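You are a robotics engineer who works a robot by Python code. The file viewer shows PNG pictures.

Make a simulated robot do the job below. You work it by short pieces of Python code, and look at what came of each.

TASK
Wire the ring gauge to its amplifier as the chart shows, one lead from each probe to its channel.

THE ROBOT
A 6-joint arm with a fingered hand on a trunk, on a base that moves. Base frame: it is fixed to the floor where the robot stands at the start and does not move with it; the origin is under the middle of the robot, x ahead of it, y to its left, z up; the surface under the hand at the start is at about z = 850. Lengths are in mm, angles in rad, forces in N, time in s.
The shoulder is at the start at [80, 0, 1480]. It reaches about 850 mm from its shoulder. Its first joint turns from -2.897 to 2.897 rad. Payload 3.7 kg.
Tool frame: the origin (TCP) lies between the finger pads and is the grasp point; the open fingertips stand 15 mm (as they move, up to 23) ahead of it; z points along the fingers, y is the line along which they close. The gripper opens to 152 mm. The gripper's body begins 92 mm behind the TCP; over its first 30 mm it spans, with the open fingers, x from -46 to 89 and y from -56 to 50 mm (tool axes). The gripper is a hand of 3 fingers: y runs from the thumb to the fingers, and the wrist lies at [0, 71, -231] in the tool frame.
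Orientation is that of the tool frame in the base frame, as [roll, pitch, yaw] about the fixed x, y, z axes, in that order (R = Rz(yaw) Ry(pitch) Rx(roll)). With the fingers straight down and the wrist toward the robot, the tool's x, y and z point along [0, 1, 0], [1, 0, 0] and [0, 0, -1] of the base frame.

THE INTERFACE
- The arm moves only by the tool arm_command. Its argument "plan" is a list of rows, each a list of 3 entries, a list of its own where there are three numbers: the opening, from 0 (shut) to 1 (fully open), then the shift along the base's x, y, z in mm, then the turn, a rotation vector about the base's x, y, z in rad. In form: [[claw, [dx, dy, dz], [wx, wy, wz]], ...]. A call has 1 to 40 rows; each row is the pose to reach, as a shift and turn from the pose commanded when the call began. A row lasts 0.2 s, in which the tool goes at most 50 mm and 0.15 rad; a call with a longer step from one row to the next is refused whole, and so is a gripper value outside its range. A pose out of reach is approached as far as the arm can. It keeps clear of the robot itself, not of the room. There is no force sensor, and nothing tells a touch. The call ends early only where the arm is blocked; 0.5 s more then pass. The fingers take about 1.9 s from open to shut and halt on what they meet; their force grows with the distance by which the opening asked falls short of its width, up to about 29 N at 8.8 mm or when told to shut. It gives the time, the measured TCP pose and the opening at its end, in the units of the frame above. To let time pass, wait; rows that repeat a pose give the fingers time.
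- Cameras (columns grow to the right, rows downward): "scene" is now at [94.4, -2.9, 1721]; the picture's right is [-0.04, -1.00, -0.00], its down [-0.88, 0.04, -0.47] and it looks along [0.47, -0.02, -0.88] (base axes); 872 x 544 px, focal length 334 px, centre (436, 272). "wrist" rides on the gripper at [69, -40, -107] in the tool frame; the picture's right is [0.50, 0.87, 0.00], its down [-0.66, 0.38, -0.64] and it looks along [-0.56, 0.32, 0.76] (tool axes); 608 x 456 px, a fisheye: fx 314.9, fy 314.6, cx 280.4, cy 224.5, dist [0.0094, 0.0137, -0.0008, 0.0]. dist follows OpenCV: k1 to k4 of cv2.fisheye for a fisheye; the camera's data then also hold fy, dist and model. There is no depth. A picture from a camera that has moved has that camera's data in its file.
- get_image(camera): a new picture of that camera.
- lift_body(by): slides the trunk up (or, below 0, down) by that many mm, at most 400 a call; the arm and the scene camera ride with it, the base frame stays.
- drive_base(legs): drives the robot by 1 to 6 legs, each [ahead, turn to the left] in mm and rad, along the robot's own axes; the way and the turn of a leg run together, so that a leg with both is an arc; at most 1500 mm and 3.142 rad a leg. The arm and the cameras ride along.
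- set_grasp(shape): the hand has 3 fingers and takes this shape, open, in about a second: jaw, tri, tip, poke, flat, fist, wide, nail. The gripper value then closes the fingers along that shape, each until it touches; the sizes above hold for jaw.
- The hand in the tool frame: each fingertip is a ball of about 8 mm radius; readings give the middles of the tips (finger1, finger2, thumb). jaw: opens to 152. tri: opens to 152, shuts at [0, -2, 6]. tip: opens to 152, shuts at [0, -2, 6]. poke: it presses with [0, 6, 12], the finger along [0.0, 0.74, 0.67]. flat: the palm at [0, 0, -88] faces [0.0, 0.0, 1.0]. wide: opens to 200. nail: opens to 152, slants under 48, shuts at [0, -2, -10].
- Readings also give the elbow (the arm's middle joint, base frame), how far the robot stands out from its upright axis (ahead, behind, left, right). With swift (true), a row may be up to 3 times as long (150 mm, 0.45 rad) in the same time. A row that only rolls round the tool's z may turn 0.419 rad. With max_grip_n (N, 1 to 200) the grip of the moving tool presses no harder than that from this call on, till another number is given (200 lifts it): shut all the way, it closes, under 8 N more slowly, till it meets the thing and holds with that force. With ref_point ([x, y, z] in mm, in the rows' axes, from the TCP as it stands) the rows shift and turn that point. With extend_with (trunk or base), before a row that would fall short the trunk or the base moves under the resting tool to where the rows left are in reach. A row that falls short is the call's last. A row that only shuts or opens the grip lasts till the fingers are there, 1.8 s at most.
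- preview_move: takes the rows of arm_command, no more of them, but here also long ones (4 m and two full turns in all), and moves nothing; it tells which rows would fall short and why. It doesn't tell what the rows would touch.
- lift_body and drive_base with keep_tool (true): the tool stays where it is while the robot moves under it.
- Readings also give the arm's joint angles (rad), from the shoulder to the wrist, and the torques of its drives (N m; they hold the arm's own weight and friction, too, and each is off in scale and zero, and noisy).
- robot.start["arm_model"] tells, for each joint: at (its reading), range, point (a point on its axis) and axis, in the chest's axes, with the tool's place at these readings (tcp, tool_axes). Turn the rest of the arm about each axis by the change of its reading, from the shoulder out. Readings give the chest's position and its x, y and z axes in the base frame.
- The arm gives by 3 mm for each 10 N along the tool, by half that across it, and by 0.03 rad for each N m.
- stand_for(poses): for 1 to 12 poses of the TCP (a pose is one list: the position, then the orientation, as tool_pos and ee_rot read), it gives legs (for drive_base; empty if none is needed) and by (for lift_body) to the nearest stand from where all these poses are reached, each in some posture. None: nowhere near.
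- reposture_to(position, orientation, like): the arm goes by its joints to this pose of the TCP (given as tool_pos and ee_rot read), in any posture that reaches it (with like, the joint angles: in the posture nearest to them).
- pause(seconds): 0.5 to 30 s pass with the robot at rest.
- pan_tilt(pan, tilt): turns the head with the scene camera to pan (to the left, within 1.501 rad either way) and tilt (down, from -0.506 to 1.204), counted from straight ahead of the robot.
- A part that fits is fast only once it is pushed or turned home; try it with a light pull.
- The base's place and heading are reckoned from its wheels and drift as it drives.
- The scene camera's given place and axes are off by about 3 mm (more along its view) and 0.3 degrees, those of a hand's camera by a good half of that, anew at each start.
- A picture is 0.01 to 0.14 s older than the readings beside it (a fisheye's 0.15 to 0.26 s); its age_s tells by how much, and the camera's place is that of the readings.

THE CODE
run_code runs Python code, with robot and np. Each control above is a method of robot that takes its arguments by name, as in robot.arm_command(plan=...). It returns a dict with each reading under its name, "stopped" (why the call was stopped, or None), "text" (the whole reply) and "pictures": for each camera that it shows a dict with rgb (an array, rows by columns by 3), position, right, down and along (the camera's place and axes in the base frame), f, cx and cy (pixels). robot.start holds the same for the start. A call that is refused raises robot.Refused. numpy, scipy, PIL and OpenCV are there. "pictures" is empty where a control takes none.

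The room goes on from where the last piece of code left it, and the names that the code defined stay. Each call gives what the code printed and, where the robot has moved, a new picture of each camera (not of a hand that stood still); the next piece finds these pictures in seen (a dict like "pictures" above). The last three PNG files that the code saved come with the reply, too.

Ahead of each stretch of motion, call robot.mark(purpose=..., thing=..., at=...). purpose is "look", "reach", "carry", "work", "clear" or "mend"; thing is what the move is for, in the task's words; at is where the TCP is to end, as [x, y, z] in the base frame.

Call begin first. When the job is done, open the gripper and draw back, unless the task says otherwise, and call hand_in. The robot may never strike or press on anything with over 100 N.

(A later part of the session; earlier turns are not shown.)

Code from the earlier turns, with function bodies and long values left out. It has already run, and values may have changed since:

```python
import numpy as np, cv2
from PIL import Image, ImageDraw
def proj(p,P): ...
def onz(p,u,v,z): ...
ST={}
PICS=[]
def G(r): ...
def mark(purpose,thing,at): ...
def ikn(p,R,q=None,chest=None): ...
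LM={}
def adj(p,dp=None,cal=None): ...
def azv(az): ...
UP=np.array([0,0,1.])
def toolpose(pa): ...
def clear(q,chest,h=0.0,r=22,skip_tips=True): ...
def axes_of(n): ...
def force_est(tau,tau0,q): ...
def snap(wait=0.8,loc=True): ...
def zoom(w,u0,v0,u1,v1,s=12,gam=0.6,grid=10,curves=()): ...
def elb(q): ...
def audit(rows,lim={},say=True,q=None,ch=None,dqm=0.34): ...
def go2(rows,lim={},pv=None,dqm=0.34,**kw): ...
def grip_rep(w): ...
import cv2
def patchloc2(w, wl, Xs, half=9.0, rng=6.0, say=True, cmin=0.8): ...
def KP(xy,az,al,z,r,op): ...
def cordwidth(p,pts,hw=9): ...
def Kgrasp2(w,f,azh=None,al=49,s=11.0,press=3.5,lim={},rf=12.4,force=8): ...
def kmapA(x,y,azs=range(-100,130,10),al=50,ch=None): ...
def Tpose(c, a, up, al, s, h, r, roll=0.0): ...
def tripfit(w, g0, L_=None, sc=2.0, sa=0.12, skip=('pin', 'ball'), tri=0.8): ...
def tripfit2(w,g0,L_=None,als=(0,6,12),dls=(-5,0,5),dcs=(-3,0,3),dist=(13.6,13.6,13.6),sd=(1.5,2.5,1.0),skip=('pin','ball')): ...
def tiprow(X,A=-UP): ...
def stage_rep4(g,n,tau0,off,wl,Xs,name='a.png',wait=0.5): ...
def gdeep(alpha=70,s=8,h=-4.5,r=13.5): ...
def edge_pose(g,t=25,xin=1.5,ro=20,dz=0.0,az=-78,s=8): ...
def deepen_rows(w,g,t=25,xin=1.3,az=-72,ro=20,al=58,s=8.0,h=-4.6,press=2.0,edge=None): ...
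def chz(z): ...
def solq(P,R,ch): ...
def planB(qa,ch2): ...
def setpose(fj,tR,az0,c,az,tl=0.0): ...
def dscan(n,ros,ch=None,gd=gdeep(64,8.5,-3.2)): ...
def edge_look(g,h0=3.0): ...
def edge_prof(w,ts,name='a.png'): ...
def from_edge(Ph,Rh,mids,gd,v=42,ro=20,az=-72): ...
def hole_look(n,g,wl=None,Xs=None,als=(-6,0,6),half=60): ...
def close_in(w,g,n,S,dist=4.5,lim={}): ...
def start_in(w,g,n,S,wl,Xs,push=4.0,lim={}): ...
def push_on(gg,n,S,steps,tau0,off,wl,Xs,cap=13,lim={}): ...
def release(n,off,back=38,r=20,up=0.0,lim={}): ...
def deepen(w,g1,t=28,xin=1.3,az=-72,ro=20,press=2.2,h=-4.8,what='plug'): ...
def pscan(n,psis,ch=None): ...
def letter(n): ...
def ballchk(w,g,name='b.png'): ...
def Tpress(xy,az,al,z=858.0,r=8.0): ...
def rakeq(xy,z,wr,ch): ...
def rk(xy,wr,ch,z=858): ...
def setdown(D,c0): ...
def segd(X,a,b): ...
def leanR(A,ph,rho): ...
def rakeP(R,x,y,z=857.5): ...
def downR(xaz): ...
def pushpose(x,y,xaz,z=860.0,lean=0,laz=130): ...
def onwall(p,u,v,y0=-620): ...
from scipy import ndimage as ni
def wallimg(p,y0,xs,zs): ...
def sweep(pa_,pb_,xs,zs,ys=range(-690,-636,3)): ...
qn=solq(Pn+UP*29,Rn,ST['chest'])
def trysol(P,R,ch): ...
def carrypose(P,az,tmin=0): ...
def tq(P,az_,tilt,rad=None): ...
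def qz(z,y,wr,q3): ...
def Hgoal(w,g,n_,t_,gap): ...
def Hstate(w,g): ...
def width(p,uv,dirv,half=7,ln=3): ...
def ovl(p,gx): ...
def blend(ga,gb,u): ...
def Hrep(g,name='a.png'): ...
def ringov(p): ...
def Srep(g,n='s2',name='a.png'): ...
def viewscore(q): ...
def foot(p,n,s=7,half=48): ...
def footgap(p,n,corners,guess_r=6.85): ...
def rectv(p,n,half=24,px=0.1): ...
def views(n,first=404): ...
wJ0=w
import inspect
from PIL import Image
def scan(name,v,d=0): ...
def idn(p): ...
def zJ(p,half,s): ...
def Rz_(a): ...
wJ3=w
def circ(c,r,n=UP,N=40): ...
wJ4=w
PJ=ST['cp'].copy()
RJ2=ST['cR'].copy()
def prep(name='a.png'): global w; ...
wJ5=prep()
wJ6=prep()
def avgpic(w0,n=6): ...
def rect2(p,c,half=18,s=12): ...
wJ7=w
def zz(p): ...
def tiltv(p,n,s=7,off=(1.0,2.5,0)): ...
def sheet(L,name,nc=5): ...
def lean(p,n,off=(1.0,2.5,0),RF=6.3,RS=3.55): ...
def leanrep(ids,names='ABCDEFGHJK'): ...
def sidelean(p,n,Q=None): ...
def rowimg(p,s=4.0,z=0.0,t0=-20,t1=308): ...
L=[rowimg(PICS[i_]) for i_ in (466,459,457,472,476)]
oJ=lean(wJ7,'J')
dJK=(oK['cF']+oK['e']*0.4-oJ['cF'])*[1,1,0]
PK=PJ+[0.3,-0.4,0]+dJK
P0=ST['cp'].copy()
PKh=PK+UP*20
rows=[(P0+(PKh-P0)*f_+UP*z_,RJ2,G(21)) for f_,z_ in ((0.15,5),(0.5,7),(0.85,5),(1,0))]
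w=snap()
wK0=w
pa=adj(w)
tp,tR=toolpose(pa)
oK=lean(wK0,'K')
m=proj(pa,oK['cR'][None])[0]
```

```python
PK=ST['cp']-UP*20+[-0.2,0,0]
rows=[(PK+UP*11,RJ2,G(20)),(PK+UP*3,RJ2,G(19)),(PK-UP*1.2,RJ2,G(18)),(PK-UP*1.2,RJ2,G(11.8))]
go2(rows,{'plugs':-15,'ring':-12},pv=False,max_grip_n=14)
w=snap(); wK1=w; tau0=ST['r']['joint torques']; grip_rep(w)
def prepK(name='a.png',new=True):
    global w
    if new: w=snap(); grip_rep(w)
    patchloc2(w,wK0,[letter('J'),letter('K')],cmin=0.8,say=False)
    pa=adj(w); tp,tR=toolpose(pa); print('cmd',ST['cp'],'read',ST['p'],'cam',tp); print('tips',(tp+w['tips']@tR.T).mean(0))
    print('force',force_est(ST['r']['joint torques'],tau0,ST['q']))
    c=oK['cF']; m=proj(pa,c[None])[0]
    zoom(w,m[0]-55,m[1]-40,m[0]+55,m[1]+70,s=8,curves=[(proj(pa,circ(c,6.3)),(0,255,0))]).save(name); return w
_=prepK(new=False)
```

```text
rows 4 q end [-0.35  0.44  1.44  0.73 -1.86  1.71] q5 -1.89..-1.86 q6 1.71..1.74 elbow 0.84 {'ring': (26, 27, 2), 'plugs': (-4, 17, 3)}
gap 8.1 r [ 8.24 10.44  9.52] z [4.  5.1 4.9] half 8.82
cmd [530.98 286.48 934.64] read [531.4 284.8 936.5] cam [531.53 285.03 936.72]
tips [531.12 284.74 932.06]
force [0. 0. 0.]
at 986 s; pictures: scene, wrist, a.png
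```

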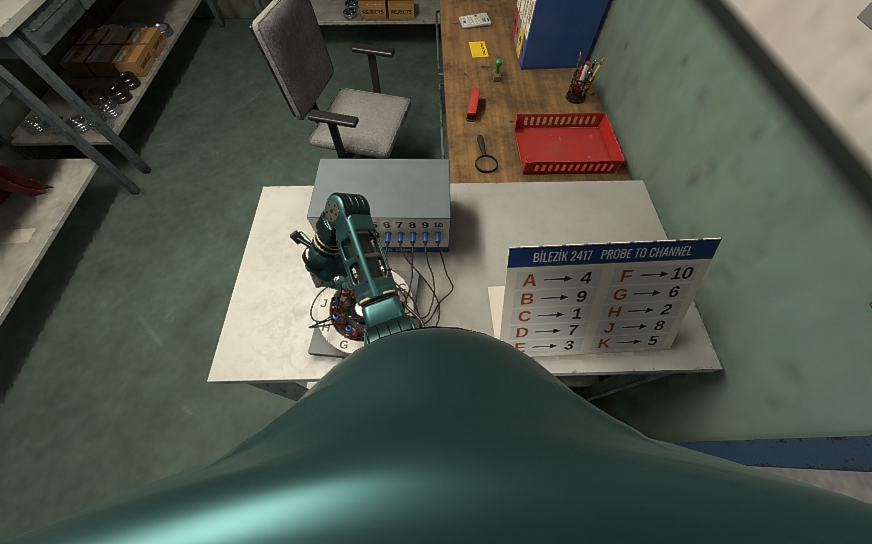

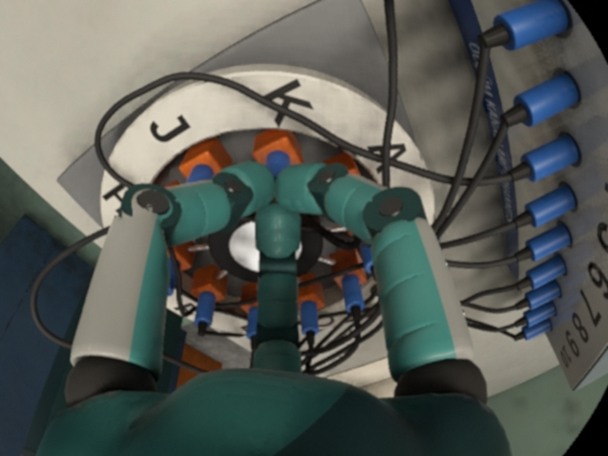

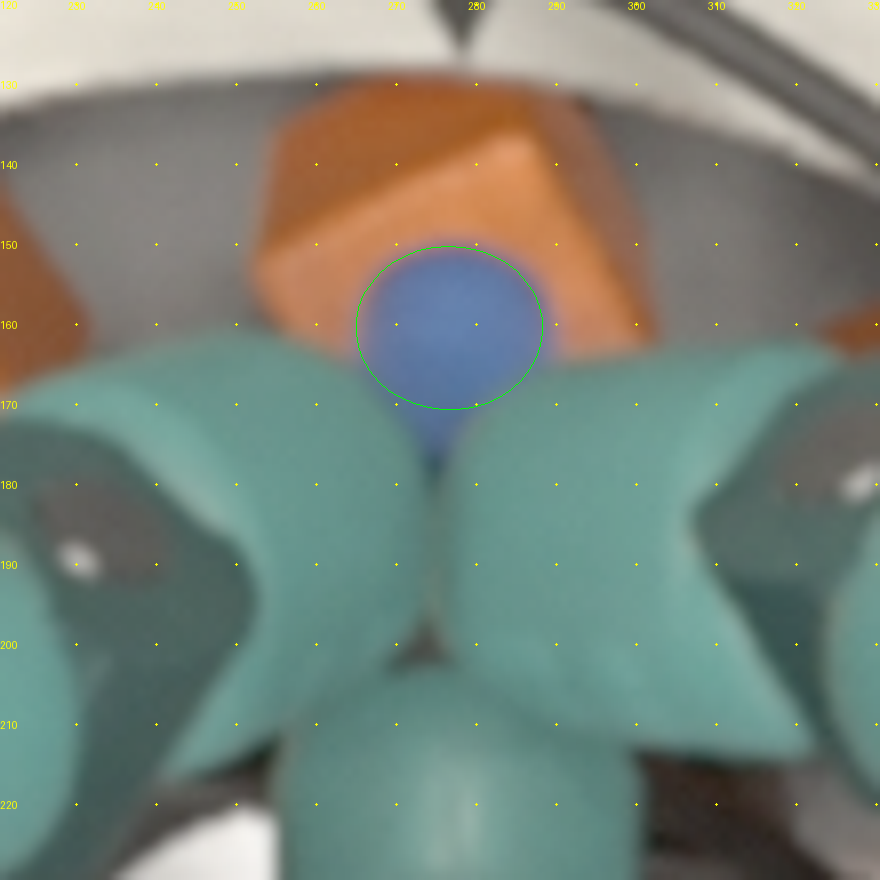

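```python
go2([(PK+[0,0.3,-4.5],RJ2,ST['cg']),(PK+[0,0.5,-8],RJ2,ST['cg']),(PK+[0,0.5,-11.2],RJ2,ST['cg'])],{'plugs':-15,'ring':-12},pv=False,max_grip_n=16)
wK2=prepK()
```

```text
rows 3 q end [-0.35  0.44  1.41  0.73 -1.83  1.69] q5 -1.85..-1.83 q6 1.69..1.71 elbow 0.83 {'ring': (16, 27, 2), 'plugs': (-7, 17, 2)}
gap 8.2 r [ 8.41 10.44 10.4 ] z [5.3 5.1 5.4] half 9.10
cmd [530.98 286.98 924.64] read [531.  285.6 933.3] cam [531.28 285.94 932.72]
tips [530.75 286.1  927.45]
force [ -0.32   1.55 -13.74]
at 987 s; pictures: scene, wrist, a.png
```

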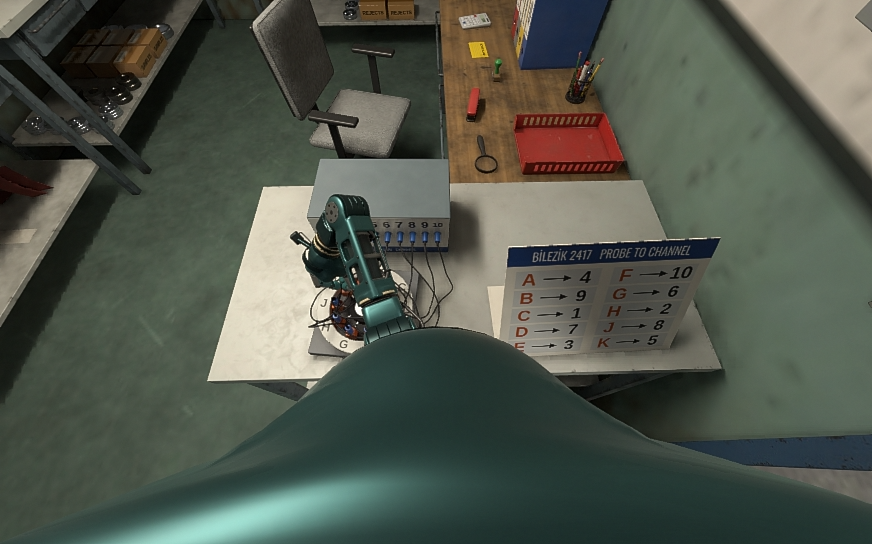

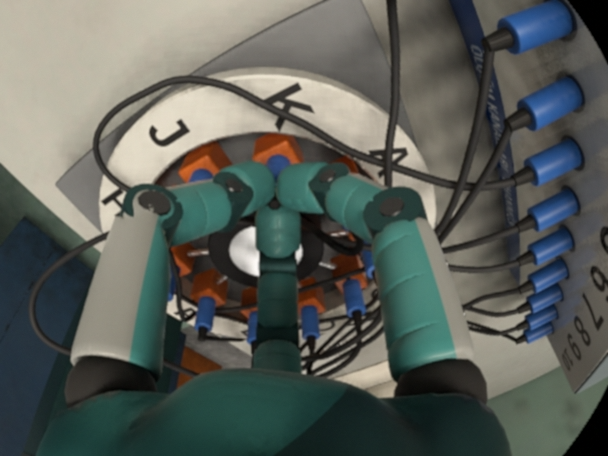

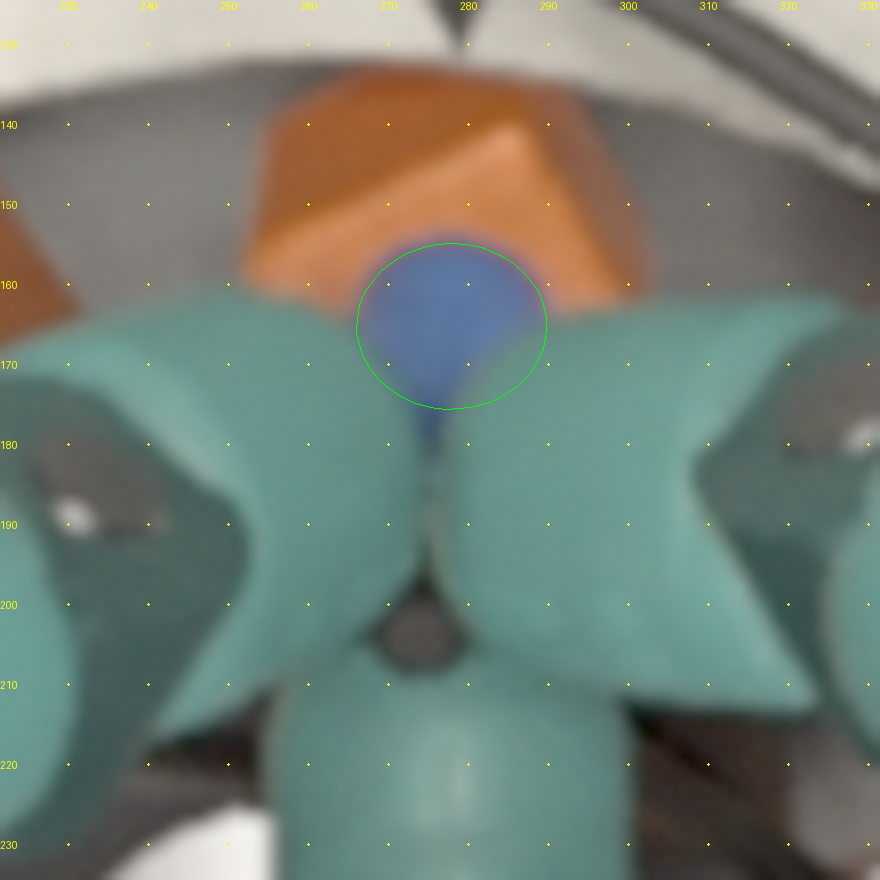

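```python
go2([(PK+[0,0.5,-12.8],RJ2,ST['cg']),(PK+[0,0.5,-12.8],RJ2,ST['cg'])],{'plugs':-15,'ring':-12},pv=False,max_grip_n=16)
print(force_est(ST['r']['joint torques'],tau0,ST['q']))
rows=[(PK+[0,0.4,-8],RJ2,ST['cg']),(PK+[0,0.3,-5],RJ2,G(14)),(PK+[0,0.2,-3.8],RJ2,G(20)),(PK+[0,0.1,-2.5],RJ2,G(21)),(PK+[0,0,8],RJ2,G(22)),(PK+[0.2,0,20],RJ2,G(22))]
mark('clear','plug in probe K',rows[-1][0])
go2(rows,{'plugs':-15,'ring':-12},pv=False,max_grip_n=12)
w=snap(); wK3=w; grip_rep(w); patchloc2(w,wK0,[letter('J'),letter('K')],cmin=0.8)
wK3['rgb']=avgpic(wK3,4).round().astype(np.uint8)
leanrep([len(PICS)-1])
def zz(p):
    pa=adj(p); c=oK['cF']; m=proj(pa,c[None])[0]
    return zoom(p,m[0]-35,m[1]-30,m[0]+35,m[1]+55,s=9,curves=[(proj(pa,circ(c,6.3)),(0,255,0)),(proj(pa,circ(c+UP*25.7,6.6)),(255,255,0))])
sheet([zz(wK0),zz(wK3)],'a.png',nc=2)
```

```text
rows 2 q end [-0.35  0.44  1.39  0.72 -1.82  1.68] q5 -1.82..-1.82 q6 1.68..1.68 elbow 0.84 {'ring': (14, 27, 0), 'plugs': (-7, 17, 0)}
[  0.27   1.85 -16.83]
rows 6 q end [-0.35  0.46  1.49  0.75 -1.91  1.76] q5 -1.91..-1.83 q6 1.69..1.76 elbow 0.84 {'ring': (19, 27, 0), 'plugs': (-5, 17, 0)}
gap 27.0 r [22.93 22.66 21.9 ] z [6.  5.7 6. ] half 19.31
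[495.3 330.3 894.2] corr 1.00 [-1.25 -1.25]
[549.  303.3 894.3] corr 0.99 [-0.75 -1.5 ]
loc ['_0', '_1'] [ 0.49  0.95 -0.57] [ 1.3 -1.2 -0.1] res [0.26 0.24]
C 480 az   70 el 42 d 253  lat  0.48 away  0.42  e [-0.59 -0.23]  n 21 21 rms 0.17 0.16
D 480 az   60 el 39 d 272  lat  0.12 away  0.71  e [-0.46 -0.55]  n 21 20 rms 0.08 0.11
E 480 az   48 el 38 d 278  lat  0.35 away -0.18  e [-0.15  0.37]  n 11 10 rms 0.05 0.09
F 480 az   37 el 39 d 269  lat -0.68 away  0.12  e [ 0.31 -0.61]  n 21 18 rms 0.09 0.15
G 480 az   27 el 44 d 247  lat -0.07 away  0.63  e [-0.52 -0.35]  n 11 21 rms 0.06 0.11
K 480 az   53 el 65 d 189  lat  0.93 away  0.11  e [-0.81  0.46]  n 21 21 rms 0.06 0.03
at 989 s; pictures: scene, wrist, a.png
```

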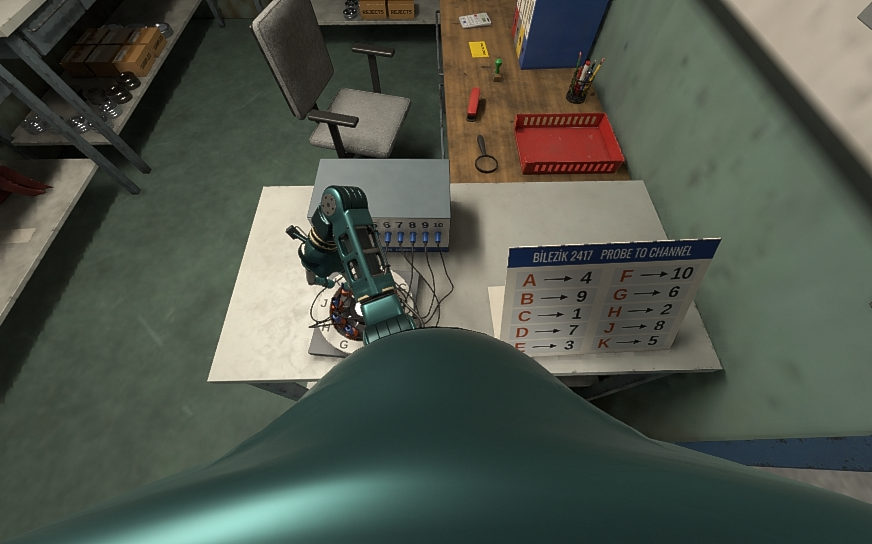

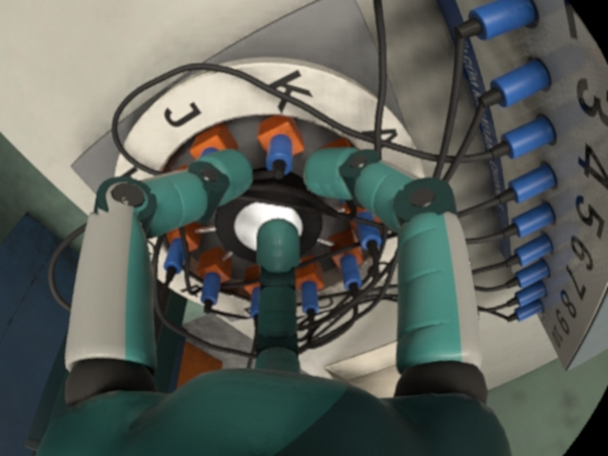

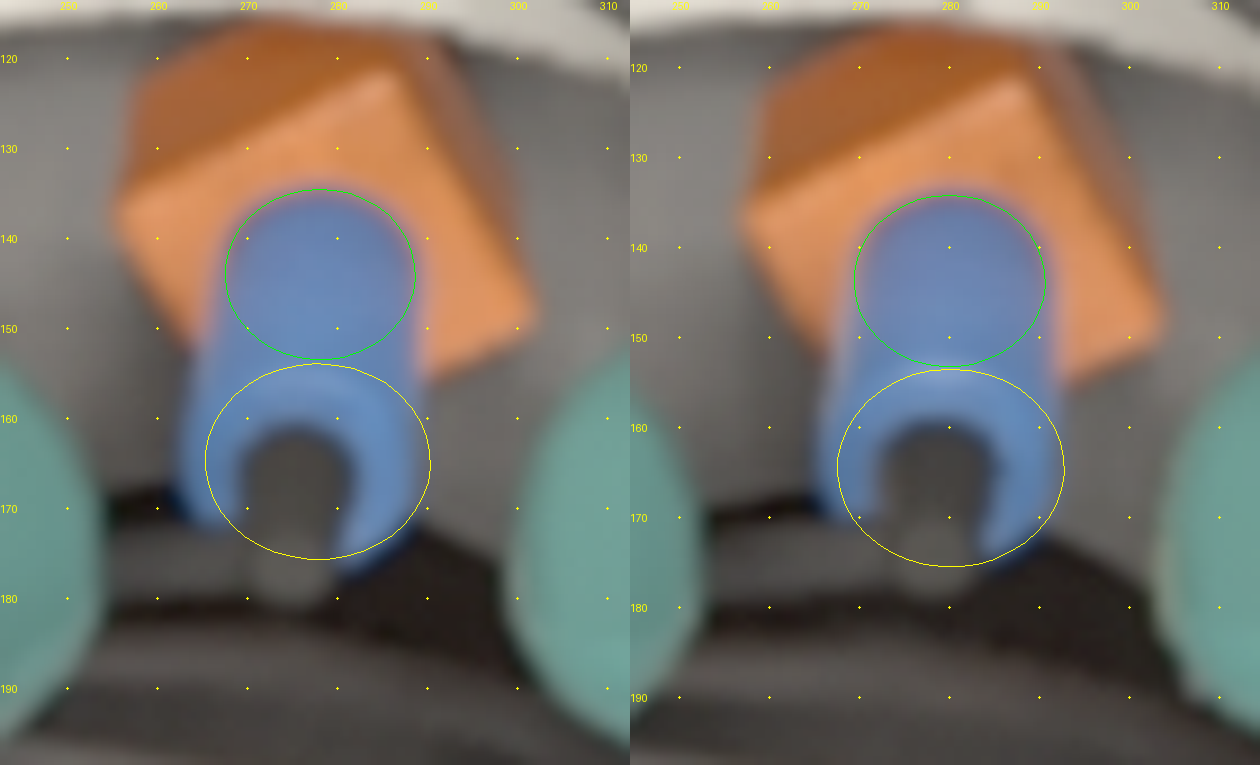

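```python
def rect3(p,n,half=19,s=8):
    c=LM[n]+[1,2.5,0]; pa=adj(p); gx=np.arange(-half,half,1/s); GX,GY=np.meshgrid(gx,gx)
    v=pa['position']-c; a0=np.arctan2(v[1],v[0]); e2=azv(a0); e1=azv(a0+np.pi/2)
    X=c+GX.ravel()[:,None]*e1+GY.ravel()[:,None]*e2; m=proj(pa,X).astype(np.float32)
    I=cv2.remap(p['rgb'],m[:,0].reshape(GX.shape),m[:,1].reshape(GX.shape),cv2.INTER_CUBIC).astype(float)
    im=Image.fromarray((np.clip(I/np.percentile(I,99),0,1)**0.7*255).astype(np.uint8)); Dr=ImageDraw.Draw(im)
    try: o=lean(p,n)
    except Exception: o=None
    T=lambda P:[(((q-c)@e1+half)*s,((q-c)@e2+half)*s) for q in P]
    if o:
        Dr.line(T(circ(o['cF'],6.3)),fill=(0,255,0))
    Dr.text((3,3),'%s %s el%.0f'%(n,p['id'],np.degrees(np.arctan2(v[2],np.hypot(*v[:2])))),fill=(255,255,0)); return im
L=[rect3(wJ6,'A'),rect3(PICS[447],'B'),rect3(wK3,'C'),rect3(wK3,'D'),rect3(wJ6,'E'),rect3(wK3,'F'),rect3(wK3,'G'),rect3(PICS[453],'H'),rect3(wJ7,'J'),rect3(wK3,'K'),rect3(wJ3,'J'),rect3(PICS[469],'E')]
sheet(L,'a.png',nc=4)
```

```text
at 989 s; pictures: a.png
```

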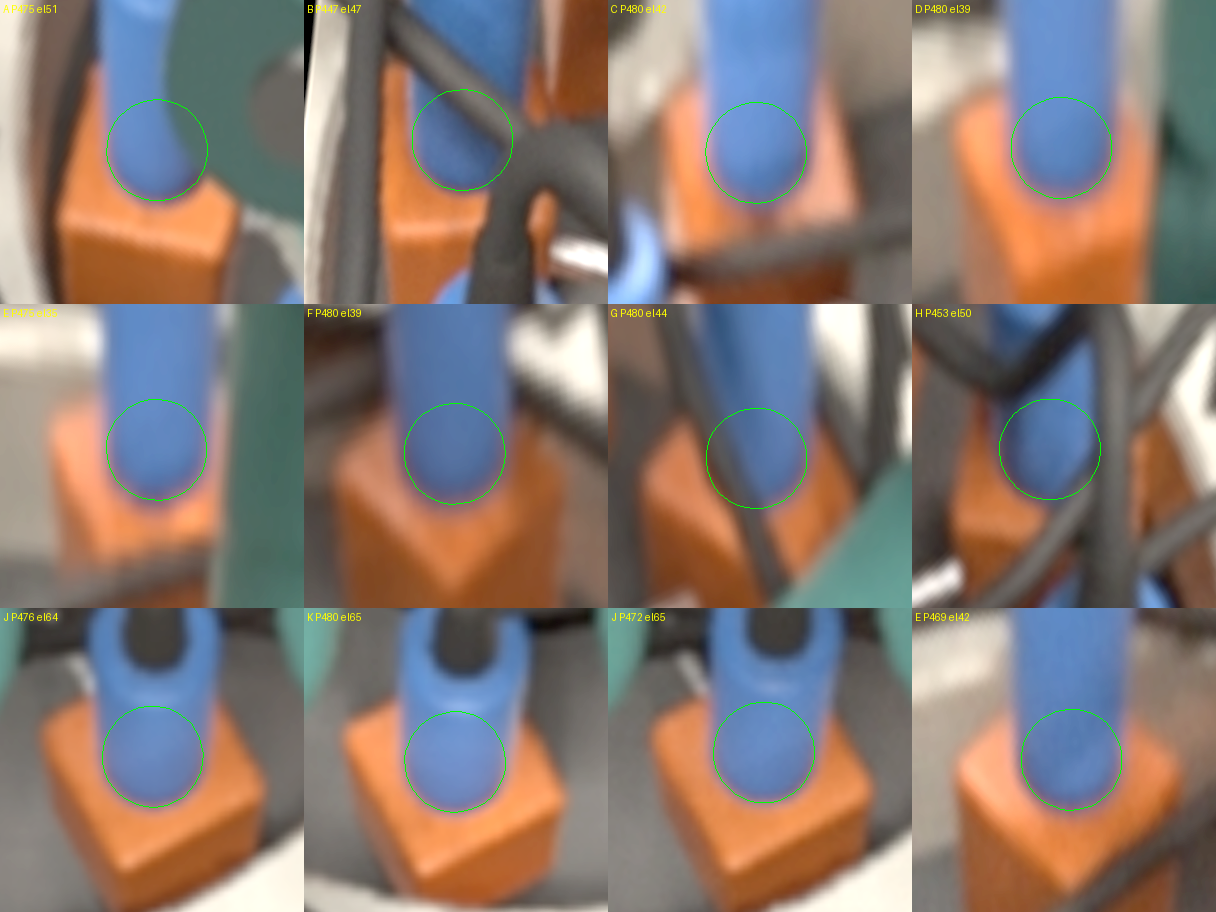

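```python
def ortho3(p,n,c=None,half=17,s=10):
    c=LM[n]+[1,2.5,0] if c is None else c; pa=adj(p); gx=np.arange(-half,half,1/s); GX,GY=np.meshgrid(gx,gx)
    X=c+GX.ravel()[:,None]*np.array([1.,0,0])+GY.ravel()[:,None]*np.array([0,1.,0]); m=proj(pa,X).astype(np.float32)
    return cv2.remap(p['rgb'].astype(np.float32),m[:,0].reshape(GX.shape),m[:,1].reshape(GX.shape),cv2.INTER_CUBIC),gx,c
def blockfit(p,n,say=True):
    # top-face centre from the two far silhouette edges and the two near creases; block assumed square, side fitted
    pa=adj(p); o=lean(p,n); c=o['cF'].copy(); I=ni.gaussian_filter(p['rgb'].astype(float),(0.4,0.4,0)); Rr=I[...,0]
    v=pa['position']-c; a0=np.arctan2(v[1],v[0]); ed={}
    for k in range(4):
        a=BA+k*np.pi/2; nn=azv(a); tt=azv(a+np.pi/2); rs=[]; ts=[]
        for t in np.arange(-8.5,8.6,0.5):
            rr=np.arange(8.3,14,0.05); X=c+t*tt+rr[:,None]*nn
            e=X[60]-c
            if abs(e@azv(a0+np.pi/2))<8.6 and e@azv(a0)<0: continue
            uv=proj(pa,X); q=ni.map_coordinates(Rr,[uv[:,1],uv[:,0]],order=3); g=-np.gradient(ni.gaussian_filter1d(q,4)); j=g[5:-5].argmax()+5
            if g[j]>0.6: rs.append(rr[j]); ts.append(t)
        ed[k]=(np.median(rs) if len(rs)>3 else np.nan,len(rs),np.std(rs) if rs else 0,np.cos(a-a0))
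    off=-(azv(BA)*(ed[0][0]-ed[2][0])/2+azv(BA+np.pi/2)*(ed[1][0]-ed[3][0])/2)
    if say: print(n,p['id'],'el %.0f'%o['el'],{k:(round(float(e[0]),2),e[1],round(float(e[2]),2)) for k,e in ed.items()},'foot-block: away %.2f lat %.2f'%(-off@azv(a0),off@azv(a0+np.pi/2)),'lean away %.2f lat %.2f'%(o['away'],o['lat']))
    return off
pa=adj(wJ3); C=np.array([onz(pa,*uv,896.25) for uv in [(253.5,137.5),(285.2,122),(301.3,149.5)]]); e=C[1]-C[2]; e2=C[0]-C[1]
print(np.degrees(np.arctan2(e[1],e[0])),np.degrees(np.arctan2(e2[1],e2[0])))
BA=np.radians(-9.0)
for p,n in ((wJ3,'J'),(wJ7,'J'),(wK0,'K'),(wK3,'K'),(wJ0,'J'),(wJ0,'K'),(wJ4,'K'),(wJ6,'K'),(wJ0,'A'),(PICS[453],'A'),(PICS[449],'A')):
    try: blockfit(p,n)
    except Exception as ex: print(n,ex)
```

```text
81.78096386738703 170.5596162136557
J P472 el 65 {0: (11.3, 35, 0.29), 1: (11.3, 35, 0.07), 2: (9.8, 23, 0.37), 3: (9.8, 10, 0.04)} foot-block: away 1.02 lat 0.29 lean away 0.85 lat 1.43
J P476 el 64 {0: (10.8, 35, 0.16), 1: (10.85, 35, 0.1), 2: (10.4, 23, 0.17), 3: (10.4, 10, 0.06)} foot-block: away 0.29 lat 0.06 lean away -0.08 lat 0.22
K P477 el 65 {0: (11.1, 35, 0.18), 1: (11.05, 35, 0.11), 2: (10.1, 23, 0.2), 3: (10.1, 10, 0.09)} foot-block: away 0.66 lat 0.21 lean away 0.70 lat 1.19
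K P480 el 65 {0: (10.75, 35, 0.13), 1: (10.85, 35, 0.08), 2: (10.35, 24, 0.27), 3: (10.15, 10, 0.06)} foot-block: away 0.40 lat 0.01 lean away 0.11 lat 0.93
J P468 el 66 {0: (11.95, 35, 0.08), 1: (10.55, 35, 0.15), 2: (nan, 0, 0.0), 3: (9.65, 23, 1.85)} foot-block: away nan lat nan lean away 1.30 lat 0.03
K P468 el 77 {0: (11.25, 35, 0.13), 1: (10.65, 35, 0.18), 2: (nan, 3, 0.05), 3: (11.35, 34, 0.68)} foot-block: away nan lat nan lean away 1.53 lat -0.07
K P473 el 60 {0: (10.85, 35, 0.07), 1: (11.3, 35, 0.18), 2: (10.78, 34, 0.57), 3: (nan, 1, 0.0)} foot-block: away nan lat nan lean away 0.21 lat 1.51
K P475 el 60 {0: (10.7, 35, 0.09), 1: (11.25, 35, 0.17), 2: (10.73, 24, 0.5), 3: (nan, 0, 0.0)} foot-block: away nan lat nan lean away -0.26 lat 1.59
A P468 el 77 {0: (11.3, 35, 0.13), 1: (10.55, 35, 0.18), 2: (10.85, 22, 0.67), 3: (10.75, 7, 0.06)} foot-block: away -0.02 lat 0.25 lean away 0.53 lat 0.35
A P453 el 68 {0: (11.4, 35, 0.85), 1: (10.85, 35, 0.08), 2: (10.7, 27, 0.33), 3: (10.4, 8, 0.08)} foot-block: away 0.33 lat 0.25 lean away 0.39 lat 0.32
A P449 el 60 {0: (10.7, 35, 0.02), 1: (10.7, 35, 0.26), 2: (10.9, 35, 0.27), 3: (nan, 1, 0.0)} foot-block: away nan lat nan lean away 0.30 lat 0.49
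at 989 s; pictures: none, as the robot has not moved
```

```python
def proud(p,n):
    pa=adj(p); o=lean(p,n)
    if o is None or o['rF']>0.22 or len(o['F'])<10: return None
    c=o['cF'].copy(); I=ni.gaussian_filter(p['rgb'].astype(float),(0.4,0.4,0)); Rr=I[...,0]; Qo=(I[...,0]-I[...,2])/(I.sum(2)/3+10)
    v=pa['position']-c; a0=np.arctan2(v[1],v[0]); out=[]
    for k in range(4):
        a=BA+k*np.pi/2; cs=np.cos(a-a0)
        if cs<0.6: continue
        nn=azv(a); tt=azv(a+np.pi/2); rs=[]
        for t in np.arange(-8,8.1,0.5):
            rr=np.arange(8.3,15,0.05); uv=proj(pa,c+t*tt+rr[:,None]*nn); q=ni.map_coordinates(Rr,[uv[:,1],uv[:,0]],order=3); qo=ni.map_coordinates(Qo,[uv[:,1],uv[:,0]],order=1)
            g=-np.gradient(ni.gaussian_filter1d(q,5)); j=g[5:-5].argmax()+5
            if g[j]>0.25 and qo[15:min(j+20,len(qo))].min()>0.6: rs.append(rr[j])
        if len(rs)>=8:
            mad=np.median(np.abs(rs-np.median(rs)))
            if mad<0.25: out.append(((np.median(rs)-10.55)/cs-0.35-0.25*o['away'])*np.tan(np.radians(o['el'])))
    return (np.mean(out),o['el']) if out else None
for n in 'ABCDEFGHJK':
    s_=''
    for i_ in (447,449,450,453,468,469,471,472,473,475,476,477,478,479,480):
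        try: r_=proud(PICS[i_],n)
        except Exception: r_=None
        if r_ and r_[1]<70: s_+=' %d(el%.0f):%.1f'%(i_,r_[1],r_[0])
    print(n,s_)
```

```text
A  447(el60):-0.4 449(el60):-0.5 450(el57):-0.3 453(el68):-0.3 473(el51):1.0 475(el51):0.9
B  447(el47):1.1 450(el44):0.8 471(el61):-0.1
C  471(el51):2.6
D  468(el49):1.4 469(el45):2.2 471(el45):1.7 472(el38):2.2 473(el35):2.0 475(el35):2.2 477(el39):1.9 479(el35):2.0
E  471(el42):1.6 475(el35):0.5 479(el34):0.4
F  477(el39):1.4 480(el39):1.4
G  477(el43):0.6 480(el44):0.5
H  453(el50):1.3 471(el52):0.0
J  447(el57):2.0 449(el58):1.8 450(el55):1.9 453(el60):1.8 468(el66):1.6 469(el63):1.0 471(el62):1.8 472(el65):0.6 476(el64):0.0
K  447(el69):-0.3 450(el67):-0.2 472(el64):0.7 473(el60):0.6 475(el60):0.7 476(el64):0.8 477(el65):0.1 480(el65):-0.1
at 989 s; pictures: none, as the robot has not moved
```

```python
for xaz in (23,10,0,-15):
    for P in ([490,200,995],[480,210,1000],[470,200,1005]):
        R=downR(xaz); q=ikn(np.array(P,float),R,ST['q'],ST['chest'])
        if q is None: print(xaz,P,None); continue
        cam=np.array(P)+R@np.array([71,-40,-110.])
        els={n:(round(np.degrees(np.arctan2(cam[2]-896,np.hypot(*(cam-LM[n])[:2]))))) for n in 'BCDEFGH'}
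        print(xaz,P,np.round(q,2),'elb %.2f'%elb(q),np.round(cam),els,{k:v for k,v in clear(q,ST['chest'],ST['h'],r=84).items() if v[0]<60})
```

```text
Traceback (most recent call last):
  File "code748", line 3, in <module>
    R=downR(xaz); q=ikn(np.array(P,float),R,ST['q'],ST['chest'])
                    ~~~^^^^^^^^^^^^^^^^^^^^^^^^^^^^^^^^^^^^^^^^^
AssertionError: ('no IK', array([490., 200., 995.]))
at 989 s; pictures: none, as the robot has not moved
```

```python
qn=ikn(ST['cp'],ST['cR']); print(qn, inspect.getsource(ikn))
for xaz in (23,10,0,-15,-30):
    for P in ([490,200,995],[480,210,1000],[470,200,1005]):
        R=downR(xaz)
        try: q=ikn(np.array(P,float),R,qn,ST['chest'])
        except AssertionError: q=None
        if q is None: print(xaz,P,None); continue
        cam=np.array(P)+R@np.array([71,-40,-110.])
        els={n:(round(np.degrees(np.arctan2(cam[2]-896,np.hypot(*(cam-LM[n])[:2]))))) for n in 'BCDEFGH'}
        print(xaz,P,np.round(q,2),'elb %.2f'%elb(q),np.round(cam),els,{k:v for k,v in clear(q,ST['chest'],ST['h'],r=84).items() if v[0]<60})
```

```text
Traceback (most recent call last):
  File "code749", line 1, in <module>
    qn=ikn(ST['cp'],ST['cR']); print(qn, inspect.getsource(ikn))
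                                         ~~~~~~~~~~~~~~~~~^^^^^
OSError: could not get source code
at 989 s; pictures: none, as the robot has not moved
```

```python
qn=ikn(ST['cp'],ST['cR']); print(qn)
for xaz in (23,10,0,-15,-30):
    for P in ([490,200,995],[480,210,1000],[470,200,1005]):
        R=downR(xaz)
        try: q=ikn(np.array(P,float),R,qn,ST['chest'])
        except AssertionError: q=None
        if q is None: print(xaz,P,None); continue
        cam=np.array(P)+R@np.array([71,-40,-110.])
        els={n:(round(np.degrees(np.arctan2(cam[2]-896,np.hypot(*(cam-LM[n])[:2]))))) for n in 'BCDEFGH'}
        print(xaz,P,np.round(q,2),'elb %.2f'%elb(q),np.round(cam),els,{k:v for k,v in clear(q,ST['chest'],ST['h'],r=84).items() if v[0]<60})
```

```text
[-0.34  0.45  1.5   0.75 -1.91  1.76]
23 [490, 200, 995] None
23 [480, 210, 1000] None
23 [470, 200, 1005] None
10 [490, 200, 995] None
10 [480, 210, 1000] None
10 [470, 200, 1005] None
0 [490, 200, 995] [-0.15  0.26  1.97  0.77 -1.99  2.11] elb 0.64 [ 561.  240. 1105.] {'B': 79, 'C': 68, 'D': 61, 'E': 56, 'F': 54, 'G': 55, 'H': 59} {'plugs': (51, 27)}
0 [480, 210, 1000] [-0.19  0.24  2.02  0.77 -1.99  2.16] elb 0.63 [ 551.  250. 1110.] {'B': 77, 'C': 68, 'D': 61, 'E': 58, 'F': 57, 'G': 58, 'H': 62} {'plugs': (55, 22)}
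0 [470, 200, 1005] None
-15 [490, 200, 995] [-0.17  0.21  2.04  0.66 -1.86  2.3 ] elb 0.60 [ 569.  220. 1105.] {'B': 81, 'C': 70, 'D': 62, 'E': 56, 'F': 53, 'G': 53, 'H': 56} {'plugs': (52, 27)}
-15 [480, 210, 1000] [-0.2   0.2   2.08  0.65 -1.87  2.34] elb 0.59 [ 559.  230. 1110.] {'B': 81, 'C': 71, 'D': 63, 'E': 58, 'F': 56, 'G': 56, 'H': 59} {'plugs': (56, 27)}
-15 [470, 200, 1005] [-0.18  0.18  2.14  0.67 -1.9   2.35] elb 0.56 [ 549.  220. 1115.] {'B': 85, 'C': 75, 'D': 66, 'E': 61, 'F': 58, 'G': 58, 'H': 60} {}
-30 [490, 200, 995] [-0.2   0.17  2.1   0.52 -1.75  2.5 ] elb 0.56 [ 571.  199. 1105.] {'B': 82, 'C': 73, 'D': 63, 'E': 56, 'F': 52, 'G': 51, 'H': 53} {'plugs': (53, 27)}
-30 [480, 210, 1000] [-0.24  0.16  2.14  0.51 -1.76  2.54] elb 0.55 [ 561.  209. 1110.] {'B': 85, 'C': 74, 'D': 65, 'E': 58, 'F': 55, 'G': 54, 'H': 56} {'plugs': (55, 27)}
-30 [470, 200, 1005] [-0.21  0.14  2.19  0.52 -1.8   2.54] elb 0.53 [ 551.  199. 1115.] {'B': 88, 'C': 78, 'D': 68, 'E': 61, 'F': 57, 'G': 56, 'H': 57} {}
at 989 s; pictures: none, as the robot has not moved
```

```python
P0=ST['cp'].copy(); P1=np.array([497,222,1002.]); rows=[]
fz=[0.3,0.58,0.78,0.9,0.96,1,1,1]; fx=[0.03,0.12,0.28,0.47,0.66,0.83,0.95,1]; ops=[G(22),G(28),G(38),G(48),G(57),G(66),G(75),1.0]
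for a,b,o in zip(fz,fx,ops):
    P=P0+(P1-P0)*[b,b,a]; rows.append((P,downR(23-33*min(1,0.45*a+0.55*b)),o))
mark('clear','ring gauge',P1)
go2(rows,{'plugs':10},max_grip_n=200)
w=snap(); wL=w; wL['rgb']=avgpic(wL,8).round().astype(np.uint8)
print(ST['r']['finger_gap'])
Image.fromarray(((wL['rgb']/255.)**0.75*255).astype(np.uint8)).resize((1216,912),Image.LANCZOS).save('a.png')
leanrep([len(PICS)-1])
for n in 'ABCDEFGHJK':
    try: blockfit(wL,n); print('   proud',proud(wL,n))
    except Exception as ex: print(n,'n/a')
sheet([rect3(wL,n) for n in 'ABCDEFGHJK'],'b.png',nc=4)
```

```text
rows 8 q end [-0.22  0.26  1.99  0.68 -1.88  2.28] q5 -1.90..-1.88 q6 1.87..2.28 elbow 0.65 {}
98.1
A 481 az    5 el 84 d 218  lat -0.28 away  0.50  e [-0.48 -0.32]  n 21 21 rms 0.31 0.06
C 481 az   52 el 66 d 237  lat  0.31 away  0.41  e [-0.5  -0.13]  n 21 21 rms 0.04 0.06
D 481 az   39 el 59 d 254  lat -0.26 away  0.68  e [-0.37 -0.63]  n 21 20 rms 0.04 0.12
E 481 az   24 el 55 d 266  lat -0.18 away  0.70  e [-0.56 -0.45]  n 21 21 rms 0.08 0.05
F 481 az    9 el 53 d 271  lat -0.53 away  0.13  e [-0.05 -0.55]  n 21 21 rms 0.09 0.17
G 481 az   -7 el 55 d 267  lat -0.36 away  0.13  e [-0.17 -0.34]  n 14 21 rms 0.12 0.13
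H 481 az  -22 el 59 d 255  lat -0.55 away -0.53  e [ 0.29 -0.71]  n 10 21 rms 0.15 0.10
J 481 az  -35 el 66 d 238  lat  0.06 away  0.02  e [0.01 0.06]  n 12 21 rms 0.05 0.06
K 481 az  -41 el 76 d 224  lat -0.01 away  0.83  e [-0.63  0.53]  n 14 21 rms 0.33 0.06
A P481 el 84 {0: (11.7, 35, 0.39), 1: (10.6, 35, 0.17), 2: (10.68, 6, 0.28), 3: (11.15, 35, 0.2)} foot-block: away 0.42 lat 0.40 lean away 0.50 lat -0.28
   proud None
B n/a
C P481 el 66 {0: (10.45, 35, 0.7), 1: (11.15, 35, 0.57), 2: (10.6, 23, 0.09), 3: (10.1, 10, 0.08)} foot-block: away 0.42 lat -0.32 lean away 0.41 lat 0.31
   proud (np.float64(0.3985272861074406), np.float64(66.23520861993893))
D P481 el 59 {0: (11.45, 35, 0.09), 1: (11.3, 35, 1.02), 2: (9.95, 17, 0.2), 3: (10.1, 14, 0.16)} foot-block: away 0.95 lat 0.16 lean away 0.68 lat -0.26
   proud (np.float64(1.3722095586325374), np.float64(58.97085660828929))
E P481 el 55 {0: (12.15, 35, 0.22), 1: (11.25, 35, 0.94), 2: (9.6, 12, 0.19), 3: (10.35, 18, 0.3)} foot-block: away 1.31 lat 0.32 lean away 0.70 lat -0.18
   proud (np.float64(1.9619969565040576), np.float64(54.74649873882027))
F P481 el 53 {0: (12.15, 35, 0.22), 1: (11.0, 35, 0.81), 2: (10.5, 7, 0.14), 3: (10.3, 21, 0.56)} foot-block: away 0.89 lat -0.08 lean away 0.13 lat -0.53
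   proud (np.float64(1.7396078882761792), np.float64(53.29379337713067))
G P481 el 55 {0: (12.0, 35, 0.26), 1: (10.4, 18, 0.65), 2: (nan, 0, 0.0), 3: (11.4, 25, 0.23)} foot-block: away nan lat nan lean away 0.13 lat -0.36
   proud None
H P481 el 59 {0: (11.3, 17, 0.41), 1: (nan, 3, 0.08), 2: (nan, 0, 0.0), 3: (13.28, 32, 0.34)} foot-block: away nan lat nan lean away -0.53 lat -0.55
   proud None
J P481 el 66 {0: (11.5, 29, 0.12), 1: (10.0, 25, 0.14), 2: (nan, 2, 0.4), 3: (12.83, 24, 1.12)} foot-block: away nan lat nan lean away 0.02 lat 0.06
   proud (np.float64(1.5421844381187535), np.float64(65.70588991277424))
K P481 el 76 {0: (11.1, 35, 0.13), 1: (10.55, 22, 0.05), 2: (9.38, 6, 0.18), 3: (13.05, 34, 1.0)} foot-block: away 1.38 lat 0.62 lean away 0.83 lat -0.01
   proud None
at 992 s; pictures: scene, wrist, a.png, b.png
```

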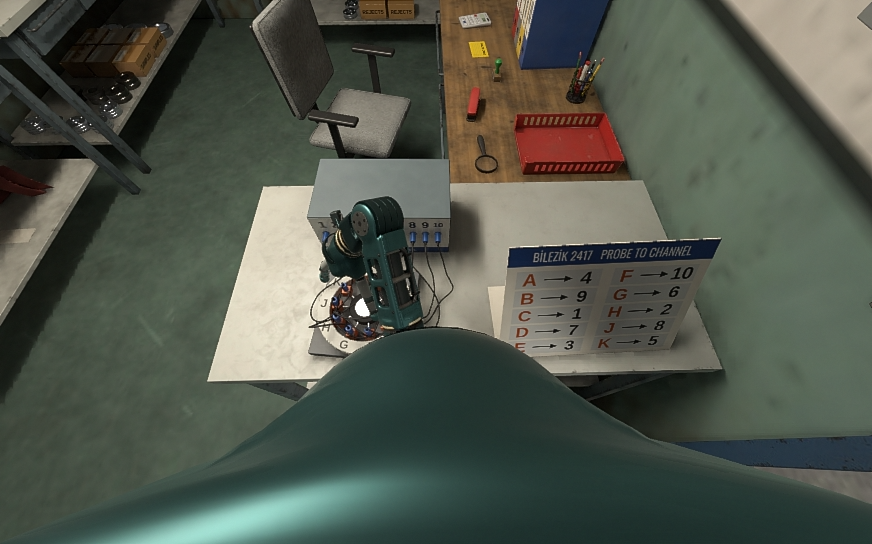

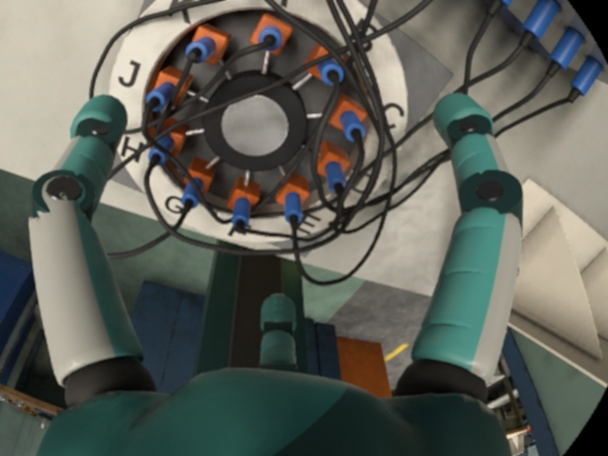

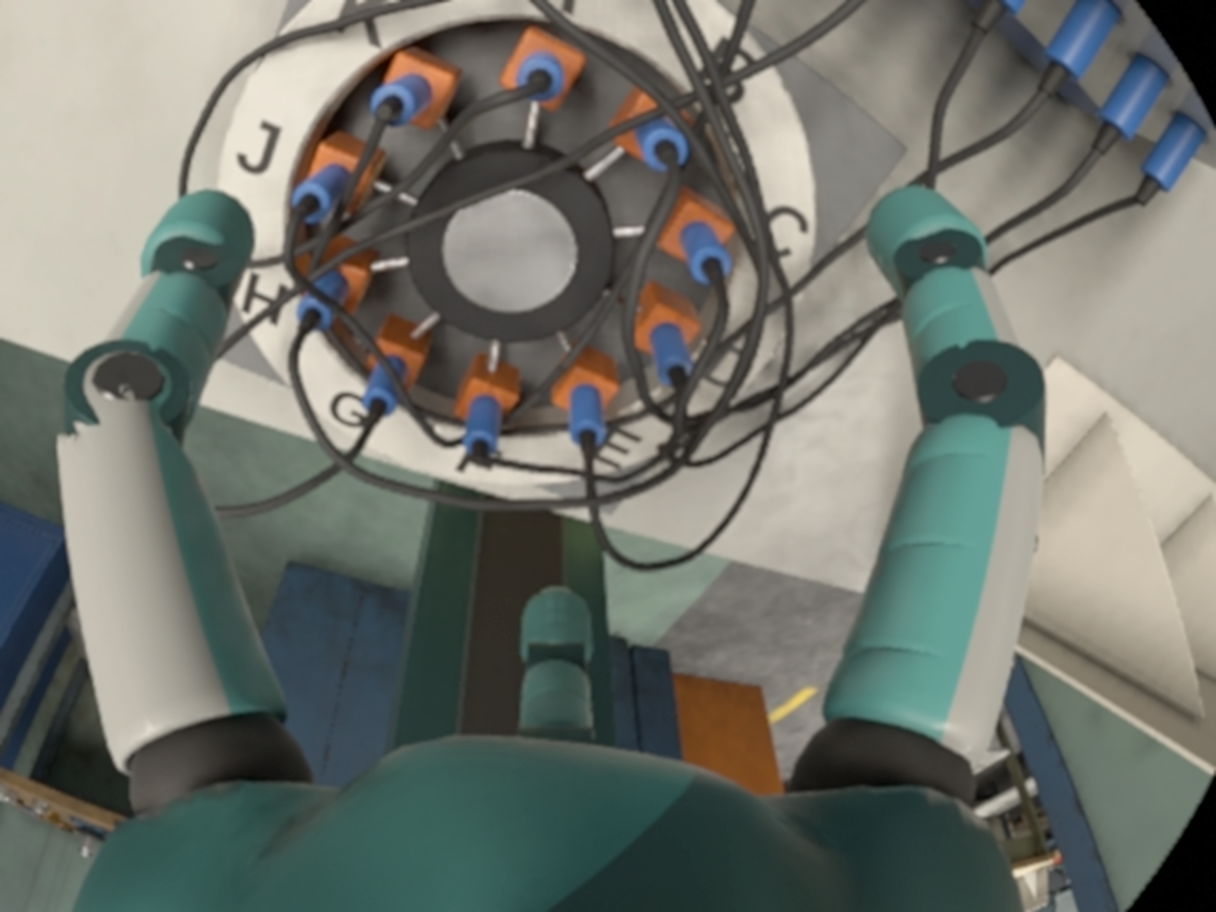

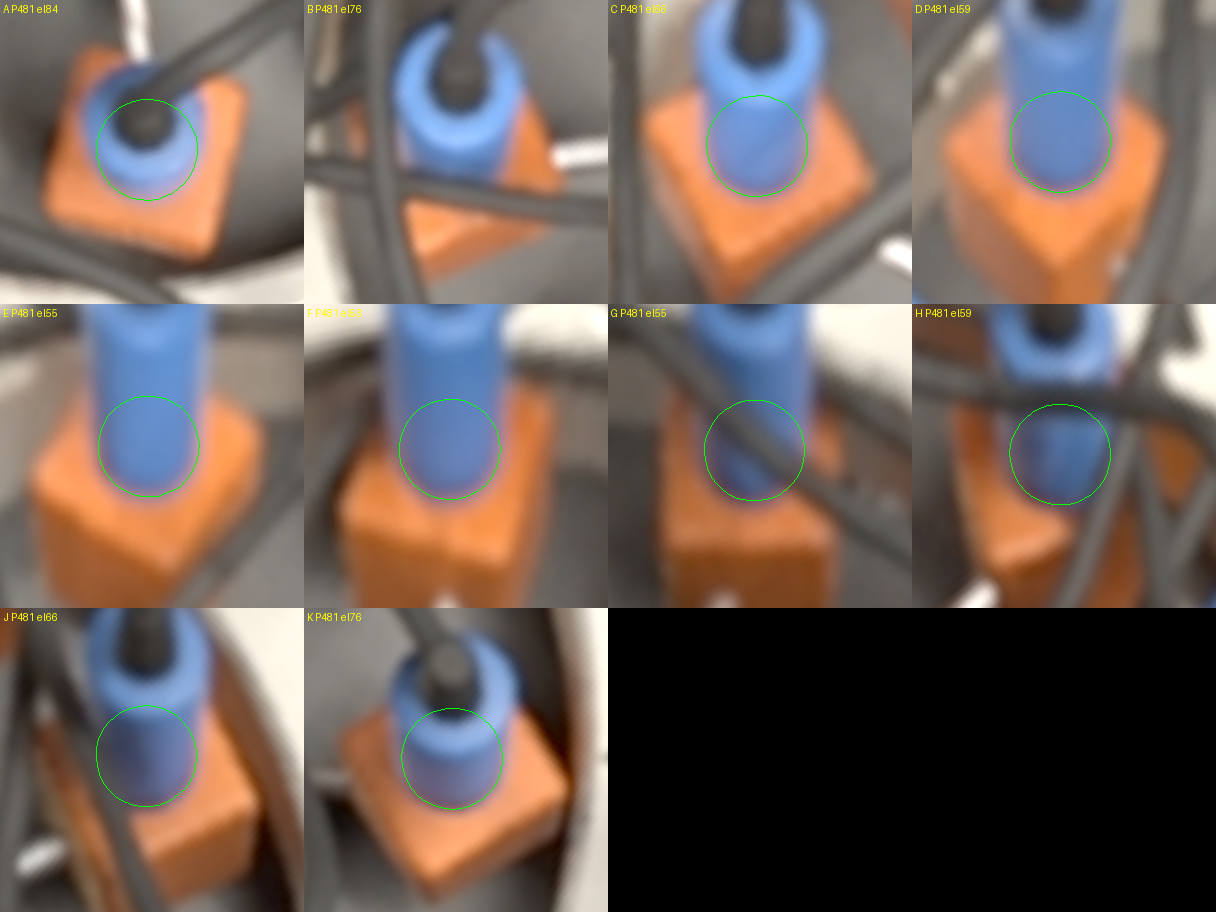

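```python
P0=ST['cp'].copy(); P1=np.array([515,270,1085.]); rows=[]
for f_ in (0.1,0.3,0.55,0.78,0.93,1.0):
    rows.append((P0+(P1-P0)*f_,downR(-10-25*f_),1.0))
mark('clear','ring gauge',P1)
go2(rows,{'plugs':30},pv=True)
w=snap(); wE=w; wE['rgb']=avgpic(wE,4).round().astype(np.uint8)
print(ST['r']['text'])
Image.fromarray(((wE['rgb']/255.)**0.75*255).astype(np.uint8)).resize((1216,912),Image.LANCZOS).save('a.png')
rowimg(wE).save('b.png')
s0=robot.start['pictures']['scene']; Image.fromarray(s0['rgb']).save('c.png')
```

```text
rows 6 q end [-0.39  0.44  2.1   0.39 -1.9   2.8 ] q5 -1.90..-1.87 q6 2.34..2.80 elbow 0.67 {}
clock: 993.8
tool_pos: [513.2, 269.0, 1087.2]
ee_rot: [-3.141, 0.007, -0.609]
finger_gap: 151.7
shape: jaw
fingertips: [[73.2, 41.5, 5.7], [-72.7, 42.4, 6.4], [0.6, -83.8, 6.6]]
joint angles: [-0.391, 0.445, 0.0, 2.103, 0.394, -1.918, 2.81]
joint torques: [0.97, 14.11, -0.65, 4.67, 0.12, 0.6, 0.05]
elbow: [311.2, 145.3, 1119.9]
joints allow a turn about the tool's z of: [0.175, -0.349]
trunk travel left (down, up): [-774.0, 66.0]
robot x, y, heading: [65.1, 84.0, -0.025]
stands out: [556.0, 268.0, 304.0, 304.0]
chest position: [64.2, 85.7, 1414.0]
chest axes: [[0.9997, -0.0236, -0.0001], [0.0236, 0.9997, -0.0002], [0.0001, 0.0002, 1.0]]
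head pan, tilt: [-0.042, 1.079]
at 994 s; pictures: scene, wrist, a.png, b.png, c.png
```

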